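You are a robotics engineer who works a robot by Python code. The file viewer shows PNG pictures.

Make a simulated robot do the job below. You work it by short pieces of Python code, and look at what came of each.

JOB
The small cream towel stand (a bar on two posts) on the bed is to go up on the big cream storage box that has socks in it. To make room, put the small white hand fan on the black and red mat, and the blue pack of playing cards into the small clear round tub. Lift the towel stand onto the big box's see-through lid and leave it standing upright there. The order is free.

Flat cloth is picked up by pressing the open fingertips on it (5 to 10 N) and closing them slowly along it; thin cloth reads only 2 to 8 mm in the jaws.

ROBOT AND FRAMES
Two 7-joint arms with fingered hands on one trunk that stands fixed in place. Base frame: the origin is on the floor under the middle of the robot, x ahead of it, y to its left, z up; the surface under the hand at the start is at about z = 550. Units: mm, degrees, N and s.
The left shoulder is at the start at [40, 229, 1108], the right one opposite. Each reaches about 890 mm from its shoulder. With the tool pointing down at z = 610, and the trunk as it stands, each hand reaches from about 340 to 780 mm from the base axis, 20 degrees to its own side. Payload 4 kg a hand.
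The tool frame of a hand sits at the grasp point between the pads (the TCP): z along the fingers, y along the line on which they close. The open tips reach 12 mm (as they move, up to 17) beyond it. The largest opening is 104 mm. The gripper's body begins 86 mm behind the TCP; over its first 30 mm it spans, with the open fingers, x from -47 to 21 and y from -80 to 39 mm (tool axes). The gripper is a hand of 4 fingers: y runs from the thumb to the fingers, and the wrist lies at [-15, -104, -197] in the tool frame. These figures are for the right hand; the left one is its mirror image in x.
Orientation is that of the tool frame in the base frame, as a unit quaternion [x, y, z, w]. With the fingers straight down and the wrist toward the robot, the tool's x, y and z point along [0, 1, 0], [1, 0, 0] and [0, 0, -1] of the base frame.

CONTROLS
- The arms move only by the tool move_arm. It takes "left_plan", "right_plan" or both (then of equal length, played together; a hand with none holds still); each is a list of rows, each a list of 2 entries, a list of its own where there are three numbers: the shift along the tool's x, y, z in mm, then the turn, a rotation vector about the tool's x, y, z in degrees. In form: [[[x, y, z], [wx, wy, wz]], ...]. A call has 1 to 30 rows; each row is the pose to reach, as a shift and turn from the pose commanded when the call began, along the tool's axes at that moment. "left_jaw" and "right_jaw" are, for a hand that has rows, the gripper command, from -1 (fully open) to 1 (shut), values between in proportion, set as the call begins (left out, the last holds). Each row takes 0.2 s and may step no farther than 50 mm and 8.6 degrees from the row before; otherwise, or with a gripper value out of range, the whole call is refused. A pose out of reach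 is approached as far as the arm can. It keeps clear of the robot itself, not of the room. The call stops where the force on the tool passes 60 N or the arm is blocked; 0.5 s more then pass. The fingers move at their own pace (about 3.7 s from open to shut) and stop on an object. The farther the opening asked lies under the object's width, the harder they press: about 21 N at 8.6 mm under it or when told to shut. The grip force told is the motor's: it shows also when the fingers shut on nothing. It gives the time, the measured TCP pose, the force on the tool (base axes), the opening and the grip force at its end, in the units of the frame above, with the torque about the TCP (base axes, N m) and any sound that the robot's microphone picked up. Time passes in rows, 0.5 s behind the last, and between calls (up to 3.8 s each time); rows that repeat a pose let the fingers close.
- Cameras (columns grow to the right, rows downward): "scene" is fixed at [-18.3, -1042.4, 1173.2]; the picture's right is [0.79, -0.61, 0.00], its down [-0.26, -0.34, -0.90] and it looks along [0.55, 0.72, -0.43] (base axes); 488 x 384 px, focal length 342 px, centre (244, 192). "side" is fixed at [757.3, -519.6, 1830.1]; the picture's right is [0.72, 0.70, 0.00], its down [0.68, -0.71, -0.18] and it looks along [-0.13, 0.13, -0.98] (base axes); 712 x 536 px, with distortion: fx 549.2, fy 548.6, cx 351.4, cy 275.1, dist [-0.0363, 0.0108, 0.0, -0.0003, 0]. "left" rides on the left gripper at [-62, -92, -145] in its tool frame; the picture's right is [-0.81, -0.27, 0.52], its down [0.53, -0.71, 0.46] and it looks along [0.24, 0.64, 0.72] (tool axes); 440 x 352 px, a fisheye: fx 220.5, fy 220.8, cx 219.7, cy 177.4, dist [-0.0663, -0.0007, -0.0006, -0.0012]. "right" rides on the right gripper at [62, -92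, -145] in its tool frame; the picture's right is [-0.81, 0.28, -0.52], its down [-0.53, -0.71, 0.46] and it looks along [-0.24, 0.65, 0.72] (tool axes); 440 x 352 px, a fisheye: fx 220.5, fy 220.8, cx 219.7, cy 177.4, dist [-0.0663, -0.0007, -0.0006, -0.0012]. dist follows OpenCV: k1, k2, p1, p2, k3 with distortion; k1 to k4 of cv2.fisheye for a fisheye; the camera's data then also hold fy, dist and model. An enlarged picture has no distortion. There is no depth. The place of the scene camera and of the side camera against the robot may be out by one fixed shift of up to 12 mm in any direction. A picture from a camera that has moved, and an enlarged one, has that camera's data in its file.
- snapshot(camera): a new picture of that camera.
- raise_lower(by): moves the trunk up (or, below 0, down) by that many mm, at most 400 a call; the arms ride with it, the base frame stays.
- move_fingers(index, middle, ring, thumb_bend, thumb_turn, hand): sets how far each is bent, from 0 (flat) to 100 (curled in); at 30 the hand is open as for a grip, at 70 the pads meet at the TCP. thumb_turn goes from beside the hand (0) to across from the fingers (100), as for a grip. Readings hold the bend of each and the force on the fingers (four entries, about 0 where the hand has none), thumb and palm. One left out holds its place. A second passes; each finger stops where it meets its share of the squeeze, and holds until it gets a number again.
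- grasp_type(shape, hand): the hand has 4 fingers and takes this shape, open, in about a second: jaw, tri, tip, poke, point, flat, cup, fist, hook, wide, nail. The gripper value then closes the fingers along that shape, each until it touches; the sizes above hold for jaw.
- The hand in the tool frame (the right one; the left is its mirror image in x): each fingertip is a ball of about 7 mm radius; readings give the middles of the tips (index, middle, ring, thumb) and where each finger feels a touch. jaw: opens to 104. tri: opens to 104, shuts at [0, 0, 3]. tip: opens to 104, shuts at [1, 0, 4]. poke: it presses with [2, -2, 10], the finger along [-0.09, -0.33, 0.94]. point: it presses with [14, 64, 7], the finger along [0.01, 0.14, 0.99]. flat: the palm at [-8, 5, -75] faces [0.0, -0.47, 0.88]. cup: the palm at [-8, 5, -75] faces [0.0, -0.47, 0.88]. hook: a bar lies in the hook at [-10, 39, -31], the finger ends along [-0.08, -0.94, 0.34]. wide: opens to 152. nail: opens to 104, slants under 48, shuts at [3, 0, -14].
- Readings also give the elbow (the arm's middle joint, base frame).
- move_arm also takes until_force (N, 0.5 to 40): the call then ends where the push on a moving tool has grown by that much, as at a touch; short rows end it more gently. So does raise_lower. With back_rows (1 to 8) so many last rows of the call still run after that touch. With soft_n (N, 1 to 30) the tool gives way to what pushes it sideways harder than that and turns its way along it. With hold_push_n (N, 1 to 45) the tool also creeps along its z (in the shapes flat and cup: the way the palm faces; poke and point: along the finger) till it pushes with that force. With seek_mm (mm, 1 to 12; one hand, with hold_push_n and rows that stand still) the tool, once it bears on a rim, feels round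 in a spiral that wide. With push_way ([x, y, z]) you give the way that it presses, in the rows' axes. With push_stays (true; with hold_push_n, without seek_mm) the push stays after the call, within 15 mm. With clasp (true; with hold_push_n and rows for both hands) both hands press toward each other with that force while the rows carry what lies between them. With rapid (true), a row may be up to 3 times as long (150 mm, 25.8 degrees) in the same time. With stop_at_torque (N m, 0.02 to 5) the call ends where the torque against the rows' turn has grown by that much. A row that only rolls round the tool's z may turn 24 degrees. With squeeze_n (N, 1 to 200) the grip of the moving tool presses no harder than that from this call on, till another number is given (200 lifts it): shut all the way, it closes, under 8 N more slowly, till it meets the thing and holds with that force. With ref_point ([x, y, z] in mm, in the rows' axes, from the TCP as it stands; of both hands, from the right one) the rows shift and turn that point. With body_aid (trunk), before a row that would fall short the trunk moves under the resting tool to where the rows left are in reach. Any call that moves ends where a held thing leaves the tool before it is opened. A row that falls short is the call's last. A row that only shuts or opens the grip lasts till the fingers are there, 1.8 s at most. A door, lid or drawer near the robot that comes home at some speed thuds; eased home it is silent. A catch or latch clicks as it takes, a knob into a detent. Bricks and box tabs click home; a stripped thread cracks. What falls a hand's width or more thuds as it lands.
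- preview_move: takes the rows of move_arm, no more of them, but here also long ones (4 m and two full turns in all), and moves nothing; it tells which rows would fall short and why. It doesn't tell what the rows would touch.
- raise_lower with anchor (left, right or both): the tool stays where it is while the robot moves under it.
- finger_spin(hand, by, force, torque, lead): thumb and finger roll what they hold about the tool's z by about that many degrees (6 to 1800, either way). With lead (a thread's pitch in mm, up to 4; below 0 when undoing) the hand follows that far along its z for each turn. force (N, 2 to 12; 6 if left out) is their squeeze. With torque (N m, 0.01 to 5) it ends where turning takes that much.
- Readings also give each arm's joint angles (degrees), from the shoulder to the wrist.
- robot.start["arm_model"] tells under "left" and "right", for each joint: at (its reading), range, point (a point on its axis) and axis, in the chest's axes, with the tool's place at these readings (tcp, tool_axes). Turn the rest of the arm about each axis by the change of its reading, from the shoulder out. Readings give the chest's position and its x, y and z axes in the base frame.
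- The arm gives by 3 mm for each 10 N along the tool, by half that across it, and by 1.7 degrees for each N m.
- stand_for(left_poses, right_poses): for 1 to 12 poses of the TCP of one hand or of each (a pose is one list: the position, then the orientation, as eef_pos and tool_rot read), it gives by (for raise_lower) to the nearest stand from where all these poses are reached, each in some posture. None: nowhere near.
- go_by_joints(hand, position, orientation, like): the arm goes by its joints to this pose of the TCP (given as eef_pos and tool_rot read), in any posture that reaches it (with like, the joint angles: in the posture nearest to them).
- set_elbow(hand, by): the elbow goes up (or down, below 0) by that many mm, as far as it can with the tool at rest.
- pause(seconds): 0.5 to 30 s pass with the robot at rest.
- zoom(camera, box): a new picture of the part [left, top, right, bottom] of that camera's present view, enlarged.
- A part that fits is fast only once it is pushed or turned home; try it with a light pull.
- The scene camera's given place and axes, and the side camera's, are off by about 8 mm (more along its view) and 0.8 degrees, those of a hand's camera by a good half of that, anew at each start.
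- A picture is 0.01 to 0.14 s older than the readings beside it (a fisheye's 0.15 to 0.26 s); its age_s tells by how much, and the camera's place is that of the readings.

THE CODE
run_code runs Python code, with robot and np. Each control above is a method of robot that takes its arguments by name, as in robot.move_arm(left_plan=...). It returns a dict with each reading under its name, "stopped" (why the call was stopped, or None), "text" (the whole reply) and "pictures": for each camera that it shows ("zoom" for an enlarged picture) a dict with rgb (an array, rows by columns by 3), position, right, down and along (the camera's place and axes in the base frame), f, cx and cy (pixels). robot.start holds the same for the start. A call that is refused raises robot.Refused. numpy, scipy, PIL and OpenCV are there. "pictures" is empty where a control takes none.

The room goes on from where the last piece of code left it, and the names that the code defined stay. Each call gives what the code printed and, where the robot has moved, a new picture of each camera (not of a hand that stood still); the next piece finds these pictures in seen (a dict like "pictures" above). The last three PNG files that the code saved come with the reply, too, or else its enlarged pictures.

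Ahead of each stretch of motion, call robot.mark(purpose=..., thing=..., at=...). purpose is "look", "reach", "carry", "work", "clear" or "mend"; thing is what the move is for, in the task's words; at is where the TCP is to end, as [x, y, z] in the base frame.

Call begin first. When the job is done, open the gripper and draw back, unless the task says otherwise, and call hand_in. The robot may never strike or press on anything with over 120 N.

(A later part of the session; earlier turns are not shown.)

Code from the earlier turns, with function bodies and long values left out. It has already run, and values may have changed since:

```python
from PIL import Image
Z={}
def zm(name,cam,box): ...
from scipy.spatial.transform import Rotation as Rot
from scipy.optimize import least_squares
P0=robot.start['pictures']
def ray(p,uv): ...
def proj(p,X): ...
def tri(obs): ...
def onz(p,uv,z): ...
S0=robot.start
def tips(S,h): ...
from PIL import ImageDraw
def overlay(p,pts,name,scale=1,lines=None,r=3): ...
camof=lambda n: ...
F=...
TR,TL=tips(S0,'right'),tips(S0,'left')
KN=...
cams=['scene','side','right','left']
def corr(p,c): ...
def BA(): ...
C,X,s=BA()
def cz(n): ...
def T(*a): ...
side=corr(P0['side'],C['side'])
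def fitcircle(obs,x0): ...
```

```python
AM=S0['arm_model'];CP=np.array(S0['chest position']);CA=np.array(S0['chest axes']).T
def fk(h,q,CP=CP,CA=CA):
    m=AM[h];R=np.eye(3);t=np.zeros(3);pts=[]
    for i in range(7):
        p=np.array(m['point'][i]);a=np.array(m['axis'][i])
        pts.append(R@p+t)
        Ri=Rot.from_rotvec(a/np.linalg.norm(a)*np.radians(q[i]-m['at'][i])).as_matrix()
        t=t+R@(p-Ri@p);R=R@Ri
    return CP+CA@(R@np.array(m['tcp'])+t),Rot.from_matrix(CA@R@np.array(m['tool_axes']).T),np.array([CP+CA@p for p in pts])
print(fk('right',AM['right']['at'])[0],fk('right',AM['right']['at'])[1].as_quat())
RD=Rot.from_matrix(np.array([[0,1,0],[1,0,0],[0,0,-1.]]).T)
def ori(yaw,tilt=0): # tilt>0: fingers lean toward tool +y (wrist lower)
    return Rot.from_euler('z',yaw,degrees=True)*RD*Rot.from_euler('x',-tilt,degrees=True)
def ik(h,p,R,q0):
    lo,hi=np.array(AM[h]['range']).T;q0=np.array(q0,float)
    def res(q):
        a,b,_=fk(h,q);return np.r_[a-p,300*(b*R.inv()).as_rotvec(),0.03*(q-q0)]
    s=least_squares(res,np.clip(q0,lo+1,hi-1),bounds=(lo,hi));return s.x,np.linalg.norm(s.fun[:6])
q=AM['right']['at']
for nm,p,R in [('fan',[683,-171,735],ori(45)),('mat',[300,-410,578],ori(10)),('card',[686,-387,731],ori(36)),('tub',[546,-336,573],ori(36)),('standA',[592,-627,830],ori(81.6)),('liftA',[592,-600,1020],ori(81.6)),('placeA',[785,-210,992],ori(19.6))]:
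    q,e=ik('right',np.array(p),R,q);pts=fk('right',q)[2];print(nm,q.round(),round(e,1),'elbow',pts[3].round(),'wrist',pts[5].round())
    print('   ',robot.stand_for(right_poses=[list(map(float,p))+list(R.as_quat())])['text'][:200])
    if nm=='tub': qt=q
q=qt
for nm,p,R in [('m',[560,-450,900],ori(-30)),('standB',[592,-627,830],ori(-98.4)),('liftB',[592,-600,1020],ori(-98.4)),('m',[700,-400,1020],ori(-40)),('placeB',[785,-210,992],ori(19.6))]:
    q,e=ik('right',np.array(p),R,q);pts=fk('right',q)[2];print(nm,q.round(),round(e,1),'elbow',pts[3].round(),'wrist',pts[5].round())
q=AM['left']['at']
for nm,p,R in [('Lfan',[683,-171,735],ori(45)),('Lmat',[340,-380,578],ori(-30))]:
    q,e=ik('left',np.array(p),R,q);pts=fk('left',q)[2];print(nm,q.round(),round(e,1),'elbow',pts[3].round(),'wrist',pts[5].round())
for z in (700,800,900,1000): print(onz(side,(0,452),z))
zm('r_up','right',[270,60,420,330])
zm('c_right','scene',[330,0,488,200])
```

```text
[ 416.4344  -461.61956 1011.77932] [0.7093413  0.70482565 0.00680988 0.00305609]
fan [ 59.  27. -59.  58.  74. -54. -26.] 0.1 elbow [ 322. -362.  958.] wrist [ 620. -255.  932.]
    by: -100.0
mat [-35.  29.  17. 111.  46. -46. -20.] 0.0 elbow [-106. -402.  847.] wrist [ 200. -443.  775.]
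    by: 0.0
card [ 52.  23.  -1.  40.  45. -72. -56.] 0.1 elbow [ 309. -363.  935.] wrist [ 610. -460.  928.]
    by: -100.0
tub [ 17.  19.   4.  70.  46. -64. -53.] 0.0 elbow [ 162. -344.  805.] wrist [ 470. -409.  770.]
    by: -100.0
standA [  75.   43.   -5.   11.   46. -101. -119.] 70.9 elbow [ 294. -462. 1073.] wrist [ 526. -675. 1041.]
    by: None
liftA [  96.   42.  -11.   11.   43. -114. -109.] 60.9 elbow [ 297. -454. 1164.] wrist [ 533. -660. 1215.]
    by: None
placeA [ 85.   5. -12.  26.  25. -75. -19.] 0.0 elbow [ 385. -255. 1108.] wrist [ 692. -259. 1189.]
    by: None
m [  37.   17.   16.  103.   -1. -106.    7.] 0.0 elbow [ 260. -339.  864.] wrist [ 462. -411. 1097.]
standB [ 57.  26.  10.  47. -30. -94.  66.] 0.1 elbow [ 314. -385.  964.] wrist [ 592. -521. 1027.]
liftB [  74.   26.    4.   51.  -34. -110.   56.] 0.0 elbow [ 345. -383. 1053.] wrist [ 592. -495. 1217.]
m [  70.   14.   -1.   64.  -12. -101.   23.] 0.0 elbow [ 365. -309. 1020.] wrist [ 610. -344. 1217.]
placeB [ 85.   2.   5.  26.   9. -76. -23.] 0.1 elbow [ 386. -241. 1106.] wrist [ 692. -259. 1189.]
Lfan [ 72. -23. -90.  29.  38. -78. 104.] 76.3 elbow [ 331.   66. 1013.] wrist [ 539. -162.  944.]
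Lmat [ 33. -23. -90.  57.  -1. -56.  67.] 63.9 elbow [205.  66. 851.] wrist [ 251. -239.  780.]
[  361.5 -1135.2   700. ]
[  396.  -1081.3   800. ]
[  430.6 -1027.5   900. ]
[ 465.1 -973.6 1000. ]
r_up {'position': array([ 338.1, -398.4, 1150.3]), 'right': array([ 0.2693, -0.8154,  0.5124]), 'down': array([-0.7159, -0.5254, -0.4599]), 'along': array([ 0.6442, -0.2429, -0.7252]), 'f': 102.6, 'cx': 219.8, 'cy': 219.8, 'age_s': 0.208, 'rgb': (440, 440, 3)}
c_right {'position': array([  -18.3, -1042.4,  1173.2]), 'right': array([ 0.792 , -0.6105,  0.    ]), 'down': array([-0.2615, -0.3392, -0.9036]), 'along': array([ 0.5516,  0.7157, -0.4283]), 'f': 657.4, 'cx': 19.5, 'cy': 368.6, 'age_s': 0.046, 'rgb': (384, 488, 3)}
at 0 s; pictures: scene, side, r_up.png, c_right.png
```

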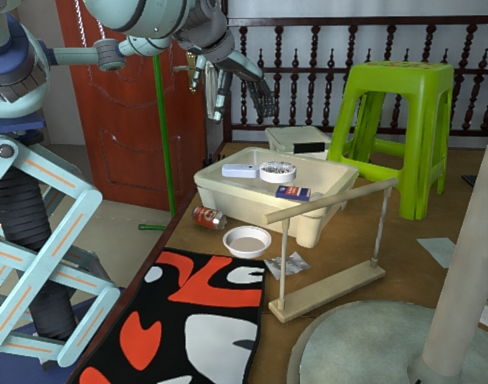

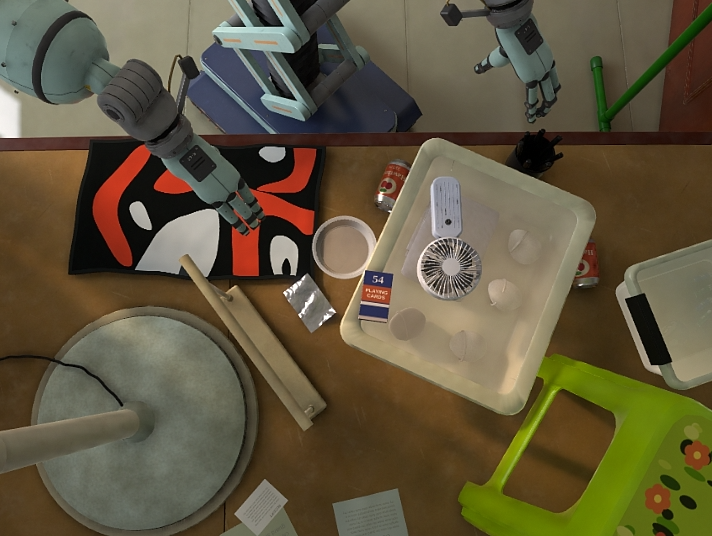

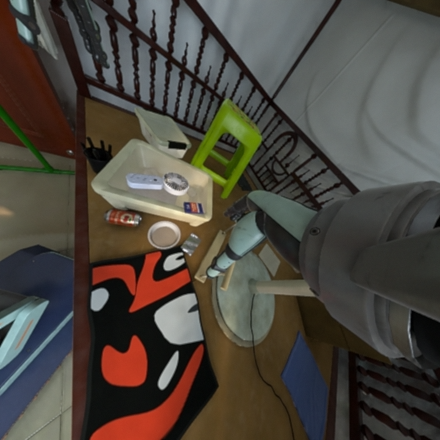

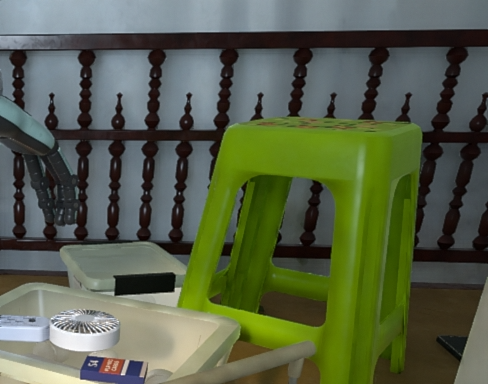

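```python
from scipy.spatial.transform import Slerp
from scipy.ndimage import gaussian_filter1d
S=S0
def pose(h): return np.array(S[h+'_eef_pos'],float),Rot.from_quat(S[h+'_tool_rot'])
def rows_of(h,poses):
    p0,R0=pose(h)
    return [[[float(a) for a in R0.inv().apply(np.array(p,float)-p0)],[float(a) for a in np.degrees((R0.inv()*R).as_rotvec())]] for p,R in poses]
def path(h,wps,step=38,astep=7,blend=40,nmin=3,ease=True):
    """poses along a polyline with rounded corners and eased ends"""
    p0,R0=pose(h);P=[p0]+[np.array(p,float) for p,_ in wps];Rs=[R0]+[R for _,R in wps]
    L=[max(np.linalg.norm(P[i+1]-P[i]),np.degrees((Rs[i].inv()*Rs[i+1]).magnitude())*step/astep,1e-3) for i in range(len(P)-1)]
    cum=np.r_[0,np.cumsum(L)];sl=Slerp(cum,Rot.concatenate(Rs));P=np.array(P)
    lin=lambda s:np.array([np.interp(s,cum,P[:,k]) for k in range(3)])
    def at(s):
        for i in range(1,len(P)-1):
            b=min(blend,L[i-1]/2,L[i]/2)
            if abs(s-cum[i])<b:
                t=(s-cum[i]+b)/(2*b)
                return (1-t)**2*lin(cum[i]-b)+2*t*(1-t)*P[i]+t*t*lin(cum[i]+b)
        return lin(s)
    n=nmin
    while True:
        w=np.array([min(1,(i+1)/3,(n-i)/3) for i in range(n)]) if ease else np.ones(n)
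        if cum[-1]*w.max()/w.sum()<=step: break
        n+=1
    ss=np.minimum(np.cumsum(w)/w.sum()*cum[-1],cum[-1])
    return [(at(s),sl(s)) for s in ss]
def show(h='right'):
    p,R=pose(h);M=R.as_matrix()
    print(h,'t',S['time_s'],'pos',p,'yaw %.1f'%np.degrees(np.arctan2(M[1,1],M[0,1])),'z_tool',M[:,2].round(3),'stopped:',S['stopped'])
    print('  F',S[h+'_ft_force'],'T',S[h+'_ft_torque'],'w',S[h+'_gripper_width'],'grip',S[h+'_grip_force'],'ff',S[h+'_finger forces'])
    print('  tips',np.array(S[h+'_fingertips']).tolist(),'q',S[h+'_joint angles'],'elbow',S[h+'_elbow'],'chest',S['chest position'])
def go(h,wps,jaw=None,step=38,astep=7,blend=40,nmin=3,ease=True,**kw):
    global S
    ps=path(h,wps,step,astep,blend,nmin,ease);a={h+'_plan':rows_of(h,ps)}
    if jaw is not None: a[h+'_jaw']=float(jaw)
    S=robot.move_arm(**a,**kw);print(len(ps),'rows');show(h);return S
def grip(h,jaw,n=1,**kw):
    global S
    S=robot.move_arm(**{h+'_plan':[[[0,0,0],[0,0,0]]]*n,h+'_jaw':float(jaw)},**kw);show(h);return S
J=lambda w:1-w/52.
def prev(h,poses):
    print(robot.preview_move(**{h+'_plan':rows_of(h,poses)})['text'])
prev('right',[([683,-383,790],ori(36)),([683,-383,731],ori(36)),([660,-383,770],ori(36)),([515,-345,760],ori(20)),([544,-331,571],ori(20)),([515,-345,790],ori(20)),([683,-171,800],ori(45)),([683,-171,733],ori(45)),([683,-171,800],ori(45)),([320,-380,740],ori(0)),([310,-400,575],ori(0)),([330,-400,880],ori(-20)),([592,-600,890],ori(-98.4,20)),([592,-627,825],ori(-98.4,20)),([592,-627,1030],ori(-98.4,20)),([700,-400,1030],ori(-40,20)),([788,-210,1020],ori(19.6,20)),([788,-210,985],ori(19.6,20))])
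prev('left',[([480,330,1005],ori(0))])
```

```text
right hand would fall short: row 12, 13 (row 12: joint 4 at its end (1 is at the shoulder); short by 77.0 mm and 5.0 degrees; another posture of the arm reaches the last pose; with body_aid the robot looks for a place from which the rows are in reach)
right fingertips at the last pose, as now bent (base frame): [[836.0, -187.0, 1003.0], [843.0, -203.0, 1003.0], [848.0, -219.0, 1007.0], [735.0, -229.0, 964.0]]
every row is in reach
left fingertips at the last pose, as now bent (base frame): [[535.0, 324.0, 1003.0], [536.0, 341.0, 1002.0], [537.0, 358.0, 1006.0], [418.0, 330.0, 1004.0]]
at 0 s; pictures: scene, side
```

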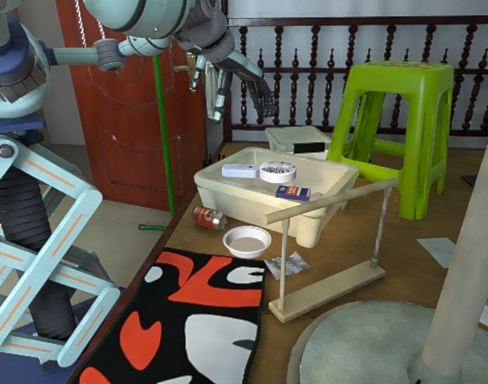

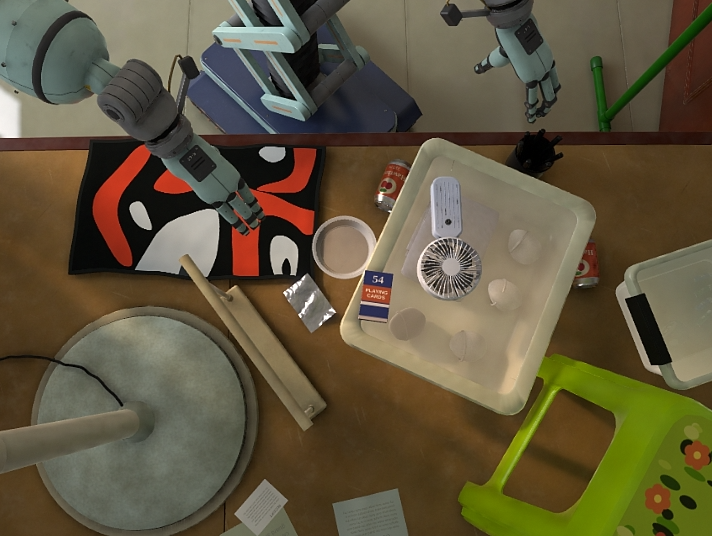

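```python
cc=np.mean([X[k] for k in 'ABCD'],0);yc=36.25
xt=ori(yc).as_matrix()[:,0]
gc=cc+5*xt;gc[2]=731
print(cc,gc)
robot.mark(purpose='reach',thing='blue pack of playing cards',at=[float(a) for a in gc])
go('right',[(gc+[-25,-8,100],ori(yc-3)),(gc+[0,0,35],ori(yc))],jaw=J(84))
def box3(c,yaw,l,w,z0,z1):
    u=np.array([np.cos(np.radians(yaw)),np.sin(np.radians(yaw))]);v=np.array([-u[1],u[0]])
    q=[np.array(c[:2])+a*l/2*u+b*w/2*v for a,b in[(1,1),(1,-1),(-1,-1),(-1,1),(1,1)]]
    return [np.array([[*a,z] for a in q]) for z in (z0,z1)]
def zoomat(name,cam,Xc,half,pts=None,lines=None,scale=1):
    base=P0[cam] if cam in('scene','side') else robot.snapshot(camera=cam)['pictures'][cam]
    u,v=proj(corr(base,C[cam]),Xc)[0];H,W=base['rgb'].shape[:2]
    hx,hy=(half,half) if np.isscalar(half) else half
    box=[int(max(0,u-hx)),int(max(0,v-hy)),int(min(W,u+hx)),int(min(H,v+hy))]
    Z[name]=robot.zoom(camera=cam,box=box)['pictures']['zoom']
    overlay(cz(name),pts,name,scale,lines)
L=box3(cc,yc,57.3,99.2,712.5,729.3)
zoomat('r_1','right',cc,70,tips(S,'right'),L,1.5)
zoomat('c_1','scene',cc+[0,0,30],(55,42),tips(S,'right'),L,1.5)
```

```text
[ 685.83840874 -386.98954831  729.34830195] [ 682.8818605  -382.95732529  731.        ]
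12 rows
right t 4.1 pos [ 681.1 -384.   765.9] yaw 36.4 z_tool [ 0.002  0.004 -1.   ] stopped: None
  F [0.0, 1.0, 0.5] T [-0.01, 0.0, 0.0] w 83.2 grip 0.1 ff [0.0, 0.0, 0.1, 0.1, 0.0, 0.1]
  tips [[6.1, 48.6, 4.1], [-10.5, 48.8, 3.5], [-27.1, 49.2, 1.0], [-0.1, -50.4, 2.8]] q [53.0, 39.1, -34.0, 55.0, 73.3, -65.7, -40.9] elbow [278.4, -433.3, 960.6] chest [15.8, -0.1, 1107.0]
at 4 s; pictures: scene, right, side, r_1.png, c_1.png
```

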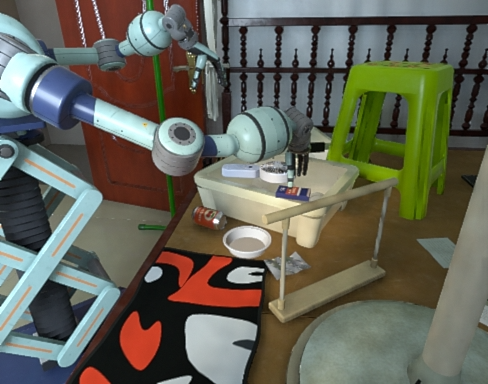

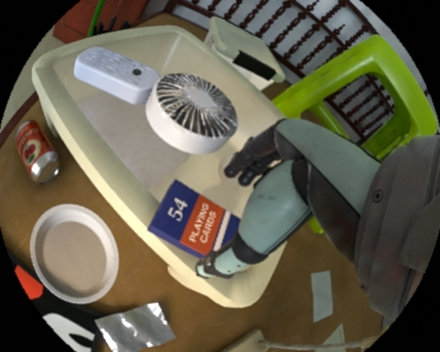

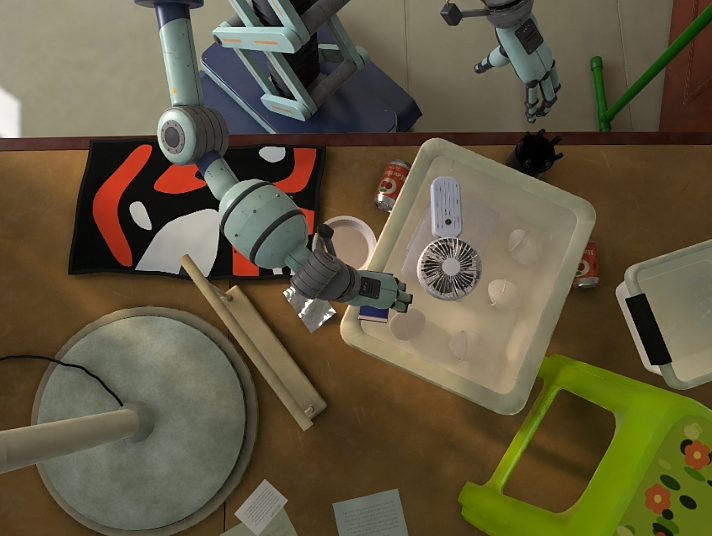

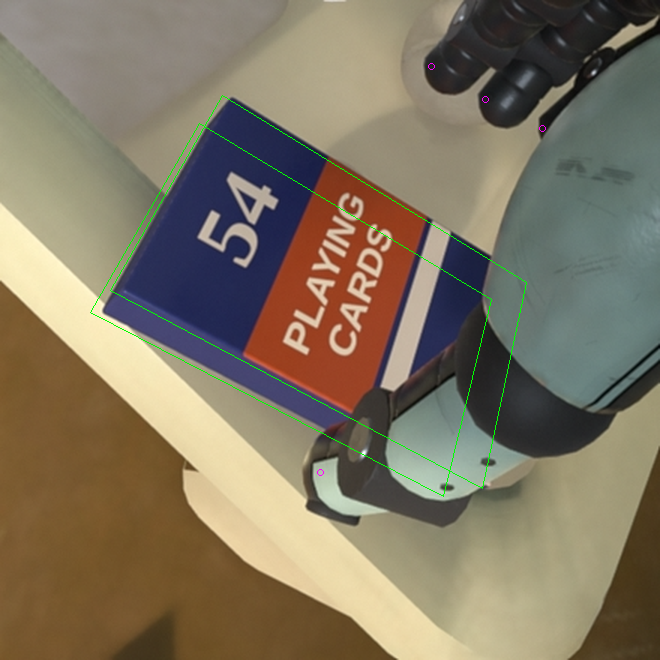

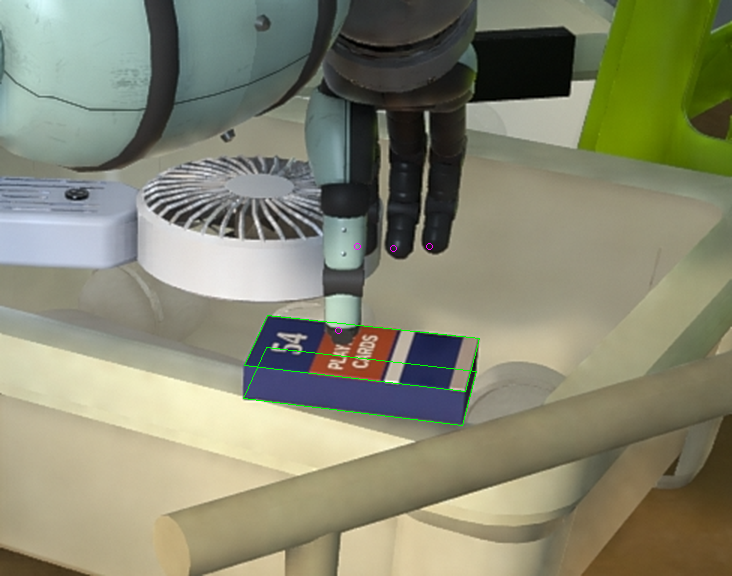

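```python
gc[2]=726
go('right',[(gc,ori(yc))],step=15,until_force=4)
grip('right',1,n=2,squeeze_n=12)
print(S['text'])
zoomat('r_1','right',cc,80,tips(S,'right'),L,1.5)
zoomat('c_1','scene',cc+[0,0,20],(45,35),tips(S,'right'),L,1.5)
```

```text
4 rows
right t 6.0 pos [ 683.6 -383.3  727. ] yaw 36.0 z_tool [ 0.  0. -1.] stopped: None
  F [0.5, 0.1, -0.2] T [-0.01, 0.03, -0.03] w 83.2 grip 0.1 ff [0.0, 0.1, 0.1, 0.1, 0.1, 0.1]
  tips [[6.1, 48.6, 4.1], [-10.5, 48.8, 3.5], [-27.1, 49.2, 1.0], [-0.1, -50.4, 2.8]] q [51.6, 36.5, -33.7, 49.7, 73.1, -62.1, -44.8] elbow [279.7, -418.8, 946.7] chest [15.9, -0.1, 1107.0]
right t 8.3 pos [ 683.6 -383.4  727.3] yaw 36.0 z_tool [-0.001 -0.002 -1.   ] stopped: None
  F [0.2, -0.1, -0.2] T [0.02, -0.01, -0.01] w 52.3 grip 12.1 ff [6.6, 3.7, 1.4, 0.0, 11.3, 0.1]
  tips [[6.0, 32.6, 4.2], [-11.0, 34.4, 4.5], [-27.1, 34.4, -0.5], [0.9, -34.8, 2.6]] q [51.6, 36.5, -33.8, 49.7, 73.1, -62.1, -44.8] elbow [280.7, -418.5, 949.1] chest [15.8, -0.1, 1107.0]
time_s: 8.3
left_eef_pos: [624.1, -32.7, 1005.8]
left_tool_rot: [0.707, 0.707, 0.0, 0.0]
left_ft_force: [-0.1, 0.4, 0.8]
left_mean force: [-0.06, -0.15, 0.04]
left_ft_torque: [0.01, 0.03, 0.0]
left_gripper_width: 103.4
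left_grip_force: 0.3
left_shape: jaw
left_bend: [30.0, 30.0, 30.0, 30.0, 97.0]
left_finger forces: [0.0, 0.0, 0.0, 0.0, 0.0, 0.0]
left_fingertips: [[-6.1, 58.0, 3.0], [10.8, 59.1, 4.4], [28.7, 59.7, -0.3], [-0.5, -59.0, 2.4]]
left_joint angles: [87.0, 9.0, -67.9, 83.2, 48.1, -96.6, 63.7]
left_elbow: [387.6, 252.9, 1099.9]
right_eef_pos: [683.6, -383.4, 727.3]
right_tool_rot: [0.454, 0.891, -0.001, 0.0]
right_ft_force: [0.2, -0.1, -0.2]
right_mean force: [0.13, 0.04, -0.04]
right_ft_torque: [0.02, -0.01, -0.01]
right_gripper_width: 52.3
right_grip_force: 12.1
right_shape: jaw
right_bend: [50.0, 50.0, 50.0, 50.0, 100.0]
right_finger forces: [6.6, 3.7, 1.4, 0.0, 11.3, 0.1]
right_fingertips: [[6.0, 32.6, 4.2], [-11.0, 34.4, 4.5], [-27.1, 34.4, -0.5], [0.9, -34.8, 2.6]]
right_touch: [[6.0, 29.0, 3.2], [-11.5, 29.0, 4.1], [-26.8, 27.8, 0.1], [0.9, -27.9, 3.3]]
right_joint angles: [51.6, 36.5, -33.8, 49.7, 73.1, -62.1, -44.8]
right_elbow: [280.7, -418.5, 949.1]
right joints allow a turn about the tool's z of: [130.0, -10.0]
trunk travel left (down, up): [-313.0, 194.0]
chest position: [15.8, -0.1, 1107.0]
chest axes: [[0.9999, 0.0, -0.0138], [0.0, 1.0, 0.0], [0.0138, 0.0, 0.9999]]
at 8 s; pictures: scene, right, side, r_1.png, c_1.png
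```

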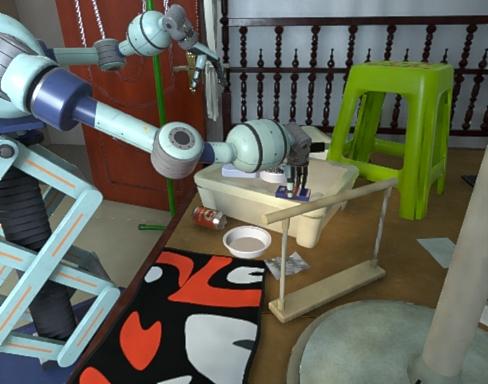

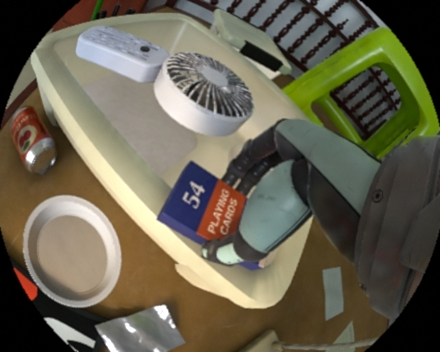

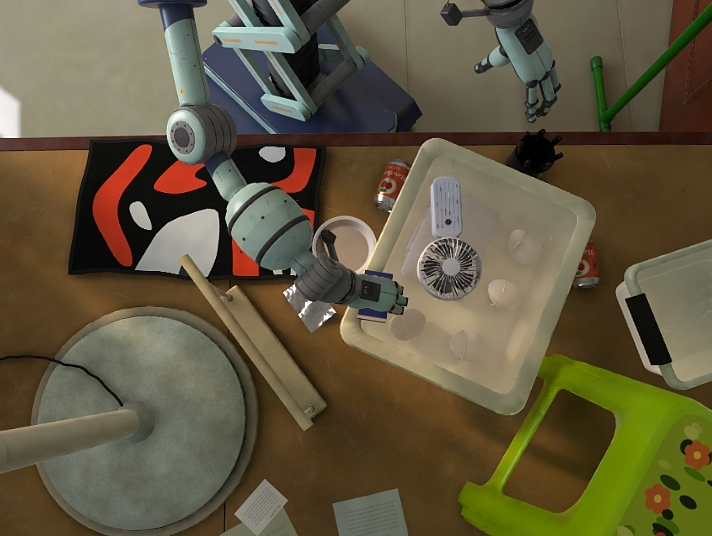

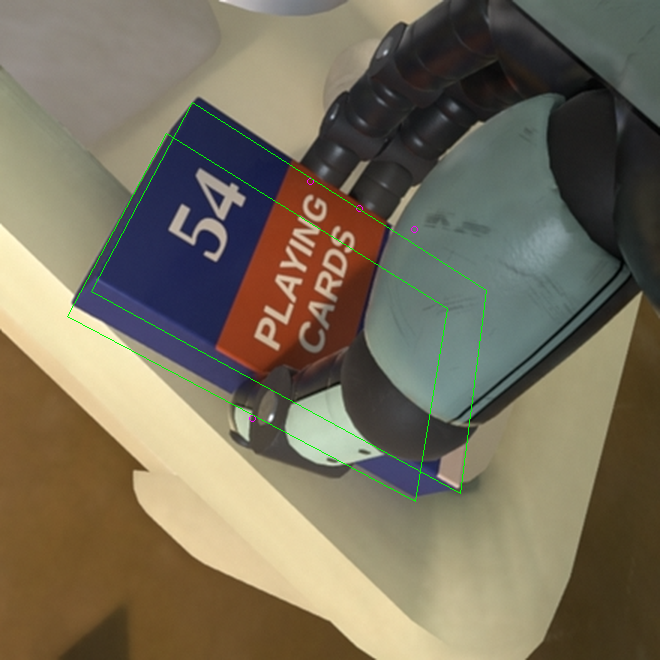

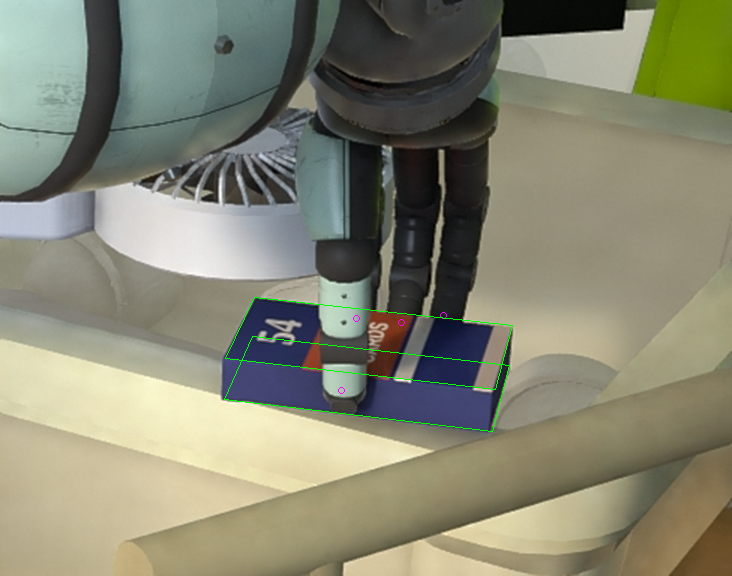

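```python
p,R=pose('right');offc=R.inv().apply(cc-p);offc[1]=0.4;print(offc)
tub=np.array([546.1,-336.1,554.])
Rt=ori(20);pt=tub-Rt.apply([offc[0],offc[1],0]);pt[2]=554+14.8
print(pt)
robot.mark(purpose='carry',thing='blue pack of playing cards into the clear round tub',at=[float(a) for a in pt])
go('right',[(p+[0,0,38],R),([518,-342,765],Rt),([523,-340,660],Rt),([pt[0],pt[1],612],Rt)],blend=30,step=35)
p,R=pose('right');c2=p+R.apply(offc)
def circ(c,r,z): a=np.linspace(0,2*np.pi,49);return np.stack([c[0]+r*np.cos(a),c[1]+r*np.sin(a),a*0+z],1)
L=box3(c2,20,57.3,99.2,p[2]-14.8,p[2]+2)+[circ(tub,74.9,586.5),circ(tub,57.4,554)]
zoomat('r_1','right',c2,90,tips(S,'right'),L,1.5)
zoomat('c_1','scene',c2,(45,35),tips(S,'right'),L,1.5)
zoomat('s_1','side',c2,(60,45),tips(S,'right'),L,1)
```

```text
[-4.22157394  0.4        -2.04393375]
[ 544.28025963 -332.26982617  568.8       ]
13 rows
right t 11.3 pos [ 544.3 -331.7  612.5] yaw 20.0 z_tool [ 0.  0. -1.] stopped: None
  F [-0.6, 0.0, -0.8] T [0.0, 0.02, -0.03] w 51.8 grip 11.8 ff [6.4, 3.8, 1.3, 0.0, 11.4, 0.0]
  tips [[6.0, 32.6, 4.2], [-11.0, 34.4, 4.5], [-27.1, 34.4, -0.5], [0.9, -34.8, 2.6]] q [19.6, 48.2, -35.9, 87.8, 49.0, -42.8, 2.4] elbow [145.3, -472.2, 886.2] chest [15.7, -0.2, 1107.1]
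at 11 s; pictures: scene, right, side, r_1.png, c_1.png, s_1.png
```

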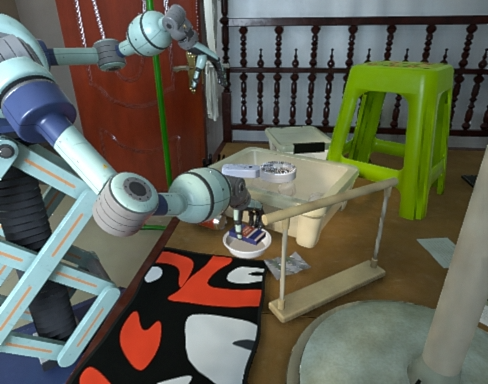

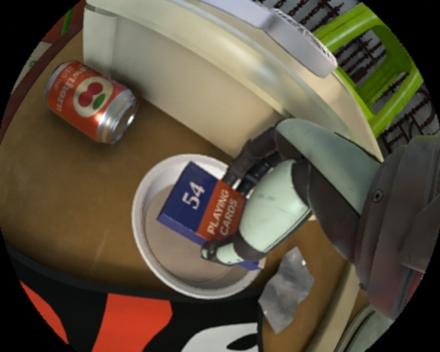

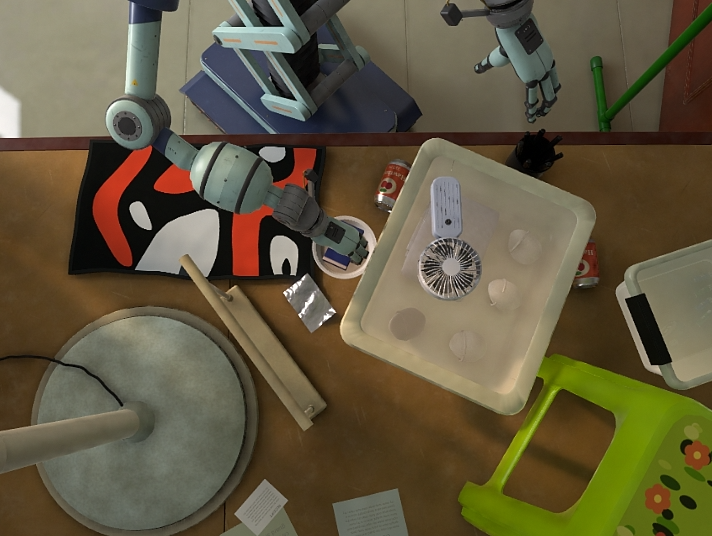

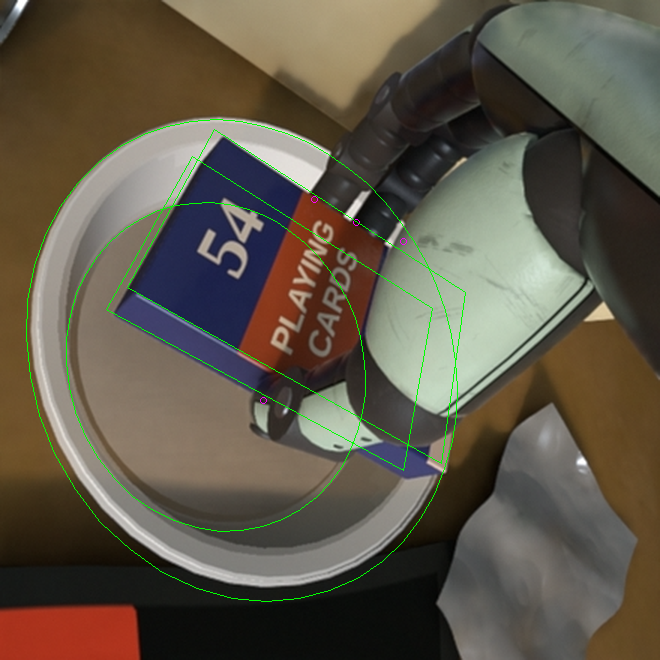

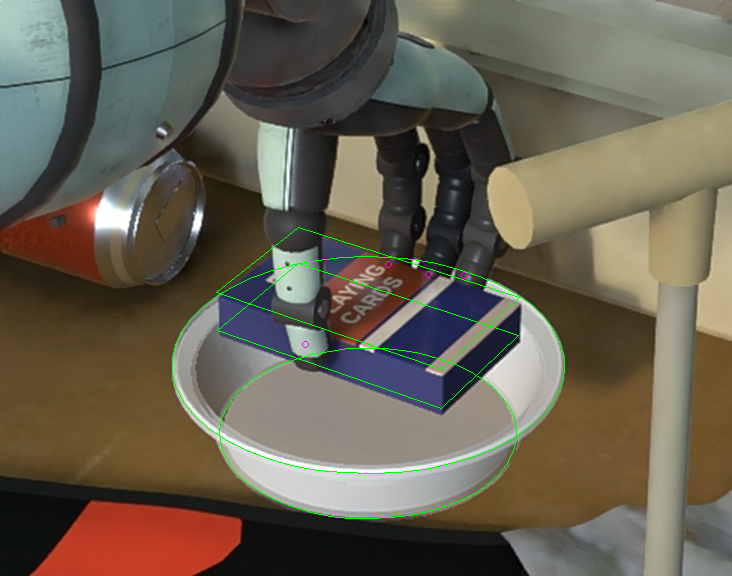

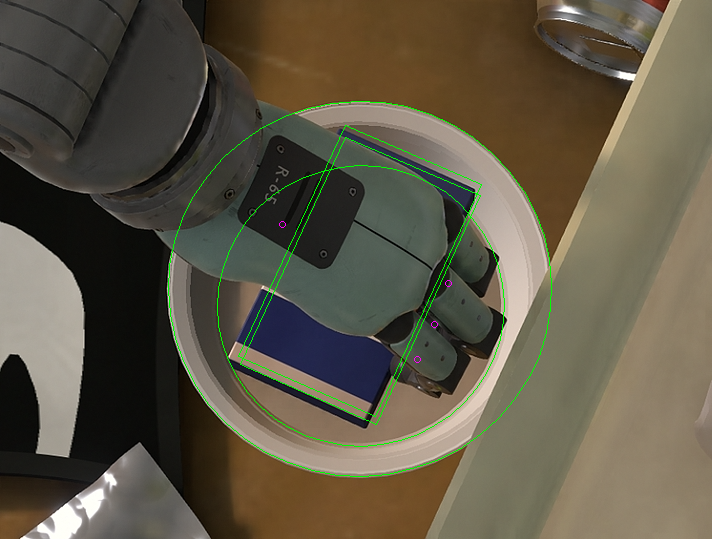

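```python
p,R=pose('right');tx=p[:2]+[1.2,2.2]
go('right',[([tx[0],tx[1],596],Rt),([tx[0],tx[1],563],Rt)],step=10,blend=5,until_force=3)
p,R=pose('right');c2=p+R.apply(offc)
L=box3(c2,20,57.3,99.2,p[2]-14.8,p[2]+2)+[circ(tub,74.9,586.5),circ(tub,57.4,554)]
zoomat('r_1','right',c2,90,None,None,1.5)
zoomat('c_1','scene',c2,(45,35),None,L[2:3],1.5)
zoomat('s_1','side',c2,(60,45),None,L[2:3],1)
```

```text
7 rows
right t 13.5 pos [ 544.3 -331.6  579.6] yaw 20.0 z_tool [ 0.002 -0.001 -1.   ] stopped: stopped in row 5 (right hand): the force on the tool changed by as much as was asked; the commanded pose now lies on the row's line, as far along as the tool got
  F [-0.5, 0.6, -0.7] T [0.0, 0.0, -0.02] w 52.2 grip 12.3 ff [6.3, 3.7, 2.1, 0.0, 12.0, 0.0]
  tips [[5.2, 32.9, 4.0], [-11.0, 34.4, 4.5], [-27.9, 34.2, -0.5], [-0.3, -34.4, 3.6]] q [19.5, 45.2, -37.1, 82.5, 48.7, -39.3, -0.3] elbow [146.3, -462.8, 876.1] chest [15.6, -0.1, 1107.0]
at 14 s; pictures: scene, right, side, r_1.png, c_1.png, s_1.png
```

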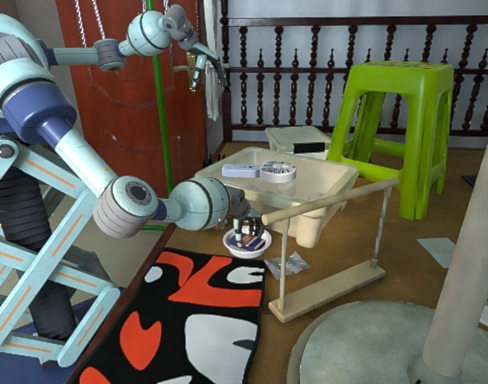

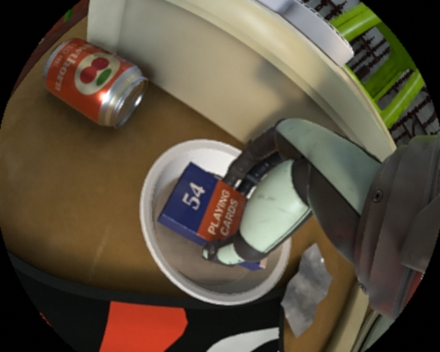

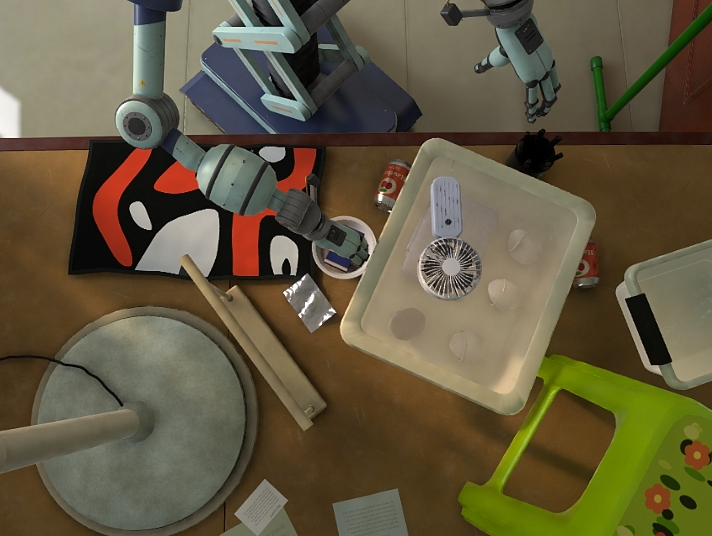

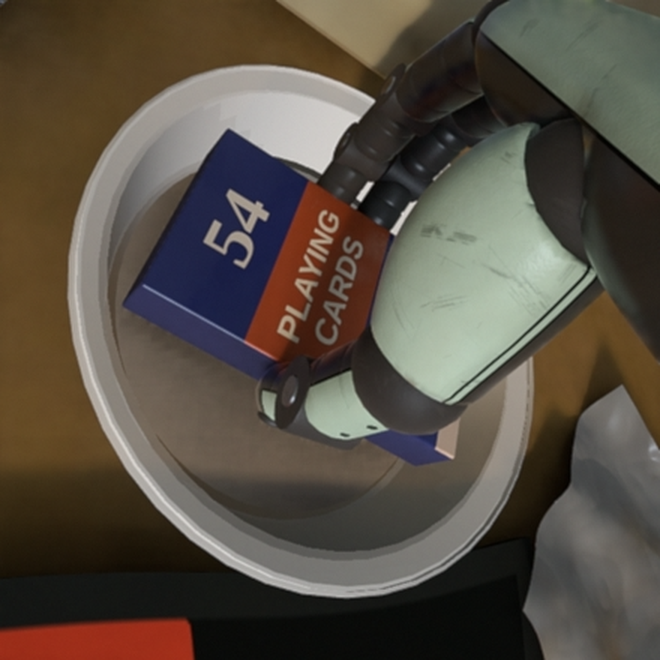

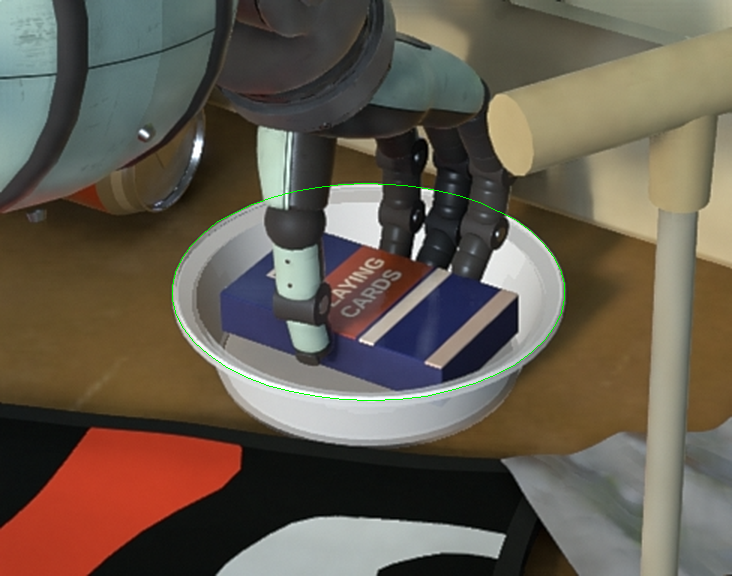

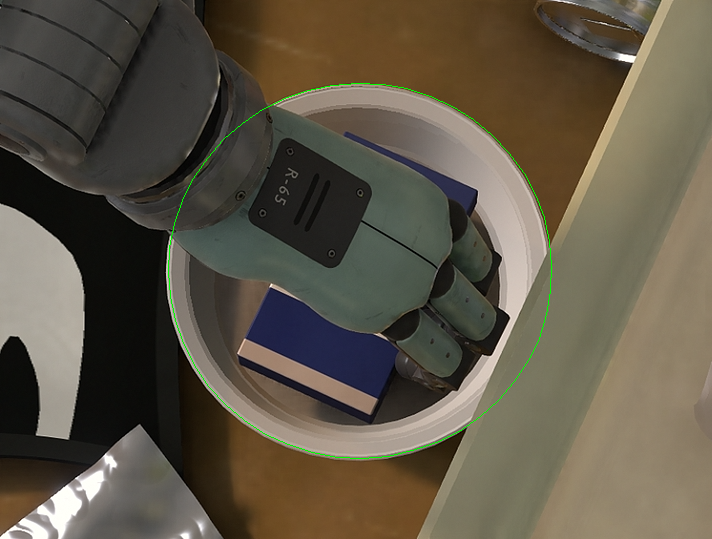

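```python
p,R=pose('right')
go('right',[(p+[0,0,-14],R)],step=2.5,ease=False,until_force=4)
p,R=pose('right');c2=p+R.apply(offc)
zoomat('r_1','right',c2,90,None,None,1.5)
zoomat('c_1','scene',c2,(45,35),None,L[2:3],1.5)
zoomat('s_1','side',c2,(60,45),None,L[2:3],1)
```

```text
6 rows
right t 14.6 pos [ 545.8 -331.5  581.1] yaw 20.0 z_tool [ 0.002 -0.001 -1.   ] stopped: stopped in row 3 (right hand): the force on the tool changed by as much as was asked; the commanded pose now lies on the row's line, as far along as the tool got
  F [0.5, -0.9, -0.1] T [0.01, 0.02, 0.02] w 52.1 grip 12.0 ff [6.3, 3.6, 2.1, 0.0, 11.9, 0.0]
  tips [[5.2, 32.9, 4.0], [-11.0, 34.4, 4.5], [-27.9, 34.2, -0.5], [-0.3, -34.4, 3.6]] q [19.7, 45.1, -37.1, 82.2, 48.7, -39.4, -0.4] elbow [148.3, -458.0, 876.5] chest [15.7, -0.2, 1107.0]
at 15 s; pictures: scene, side, r_1.png, c_1.png, s_1.png
```

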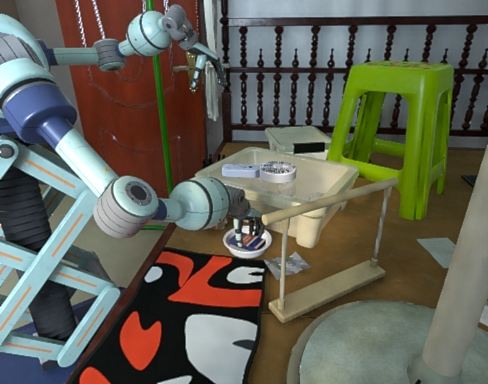

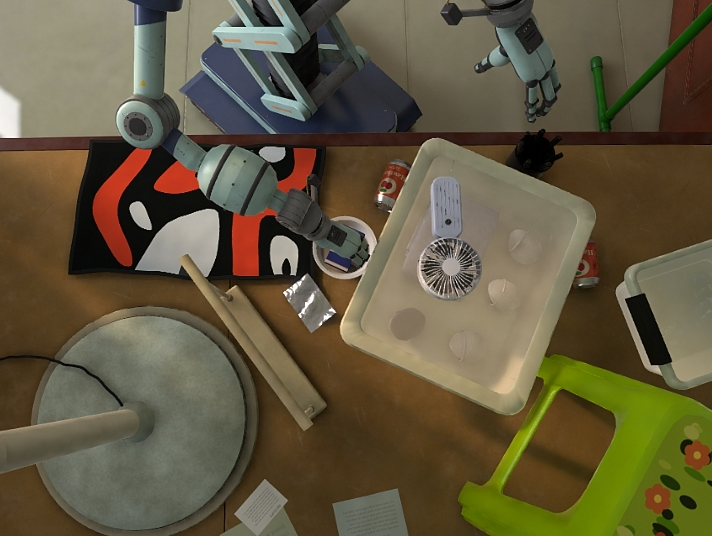

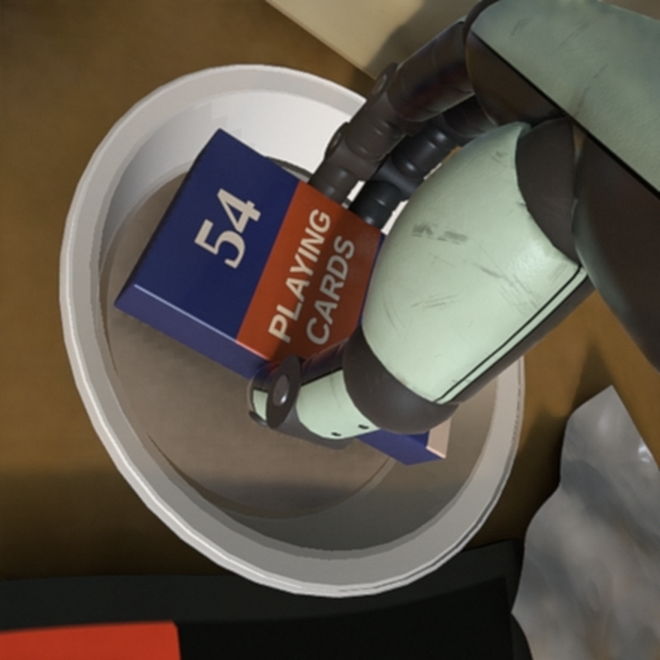

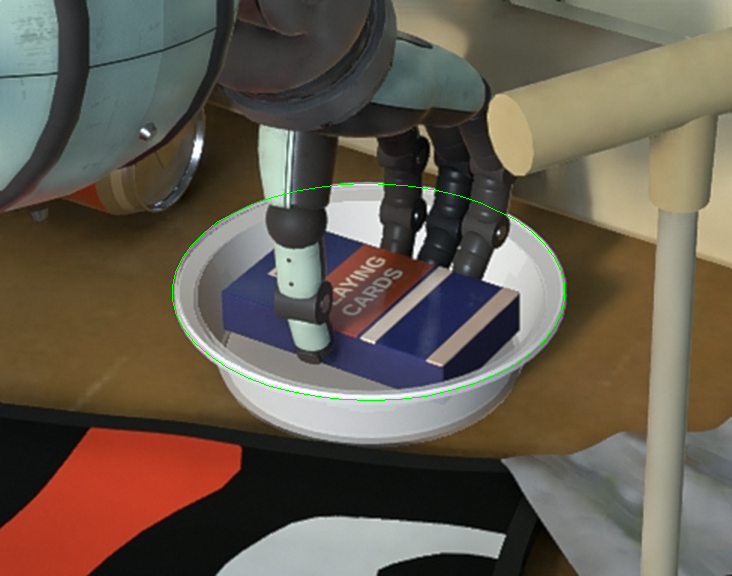

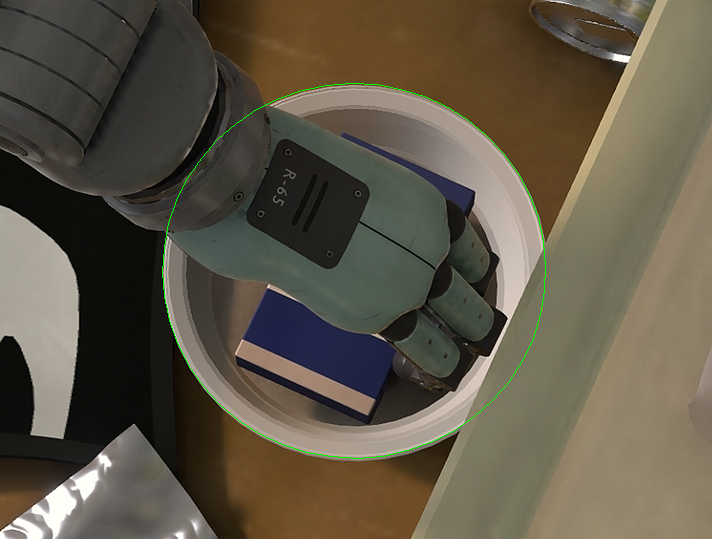

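```python
p,R=pose('right')
robot.mark(purpose='clear',thing='blue pack of playing cards',at=[525.,-335.,660.])
grip('right',J(68),n=1)
go('right',[(p+[0,0,35],R),([525,-335,660],R)],blend=20,step=35)
gf=np.array([682.2,-171.2,729.5]);Rf=ori(45)
robot.mark(purpose='reach',thing='small white hand fan',at=[float(a) for a in gf])
go('right',[([520,-320,785],ori(24)),(gf+[-8,-8,85],Rf),(gf+[0,0,40],Rf)],jaw=J(88),blend=45)
L=box3([617.1+65*.707-.5,-104.8-65*.707-.5],-45,130,62,712.5,738)+[circ([754.5,-242.7],63.8,742.5)]
zoomat('r_1','right',gf,90,tips(S,'right'),L,1.5)
zoomat('c_1','scene',[600,-280,660],(75,58),tips(S,'right'),L,1.5)
zoomat('l_1','left',gf,45,tips(S,'right'),L,1.5)
```

```text
right t 15.9 pos [ 545.4 -331.2  580.7] yaw 20.0 z_tool [ 0.  0. -1.] stopped: None
  F [0.8, 0.9, 0.4] T [-0.05, 0.04, 0.0] w 67.1 grip 0.0 ff [0.0, 0.0, 0.0, 0.1, 0.0, 0.0]
  tips [[5.4, 40.1, 4.1], [-11.4, 41.3, 4.4], [-28.8, 42.5, -0.2], [0.1, -41.8, 3.5]] q [19.6, 45.0, -37.1, 82.2, 48.7, -39.3, -0.5] elbow [148.3, -458.0, 876.5] chest [15.6, -0.1, 1107.0]
4 rows
right t 17.1 pos [ 525.7 -333.8  658.5] yaw 20.0 z_tool [ 0.003 -0.002 -1.   ] stopped: None
  F [-1.0, -0.4, 0.6] T [-0.02, 0.01, 0.01] w 67.9 grip 0.1 ff [0.1, 0.1, 0.0, 0.0, 0.0, 0.1]
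  tips [[6.1, 40.4, 4.3], [-11.4, 41.3, 4.4], [-28.8, 42.5, -0.2], [0.1, -41.8, 3.5]] q [17.3, 53.8, -33.0, 98.1, 49.0, -47.3, 7.8] elbow [125.6, -498.6, 907.7] chest [15.5, -0.1, 1107.0]
13 rows
right t 20.1 pos [ 681.2 -171.   768.4] yaw 45.2 z_tool [-0.002 -0.004 -1.   ] stopped: None
  F [-0.4, -0.4, 0.6] T [0.0, 0.0, -0.04] w 87.3 grip 0.1 ff [0.0, 0.1, 0.0, 0.0, 0.1, 0.0]
  tips [[6.0, 50.8, 4.2], [-10.7, 50.2, 4.0], [-28.0, 51.1, -0.3], [-0.1, -52.0, 3.3]] q [53.7, 26.1, -42.7, 68.0, 62.1, -65.7, -23.2] elbow [308.6, -363.4, 938.0] chest [15.9, -0.0, 1107.1]
at 20 s; pictures: scene, right, side, r_1.png, c_1.png, l_1.png
```

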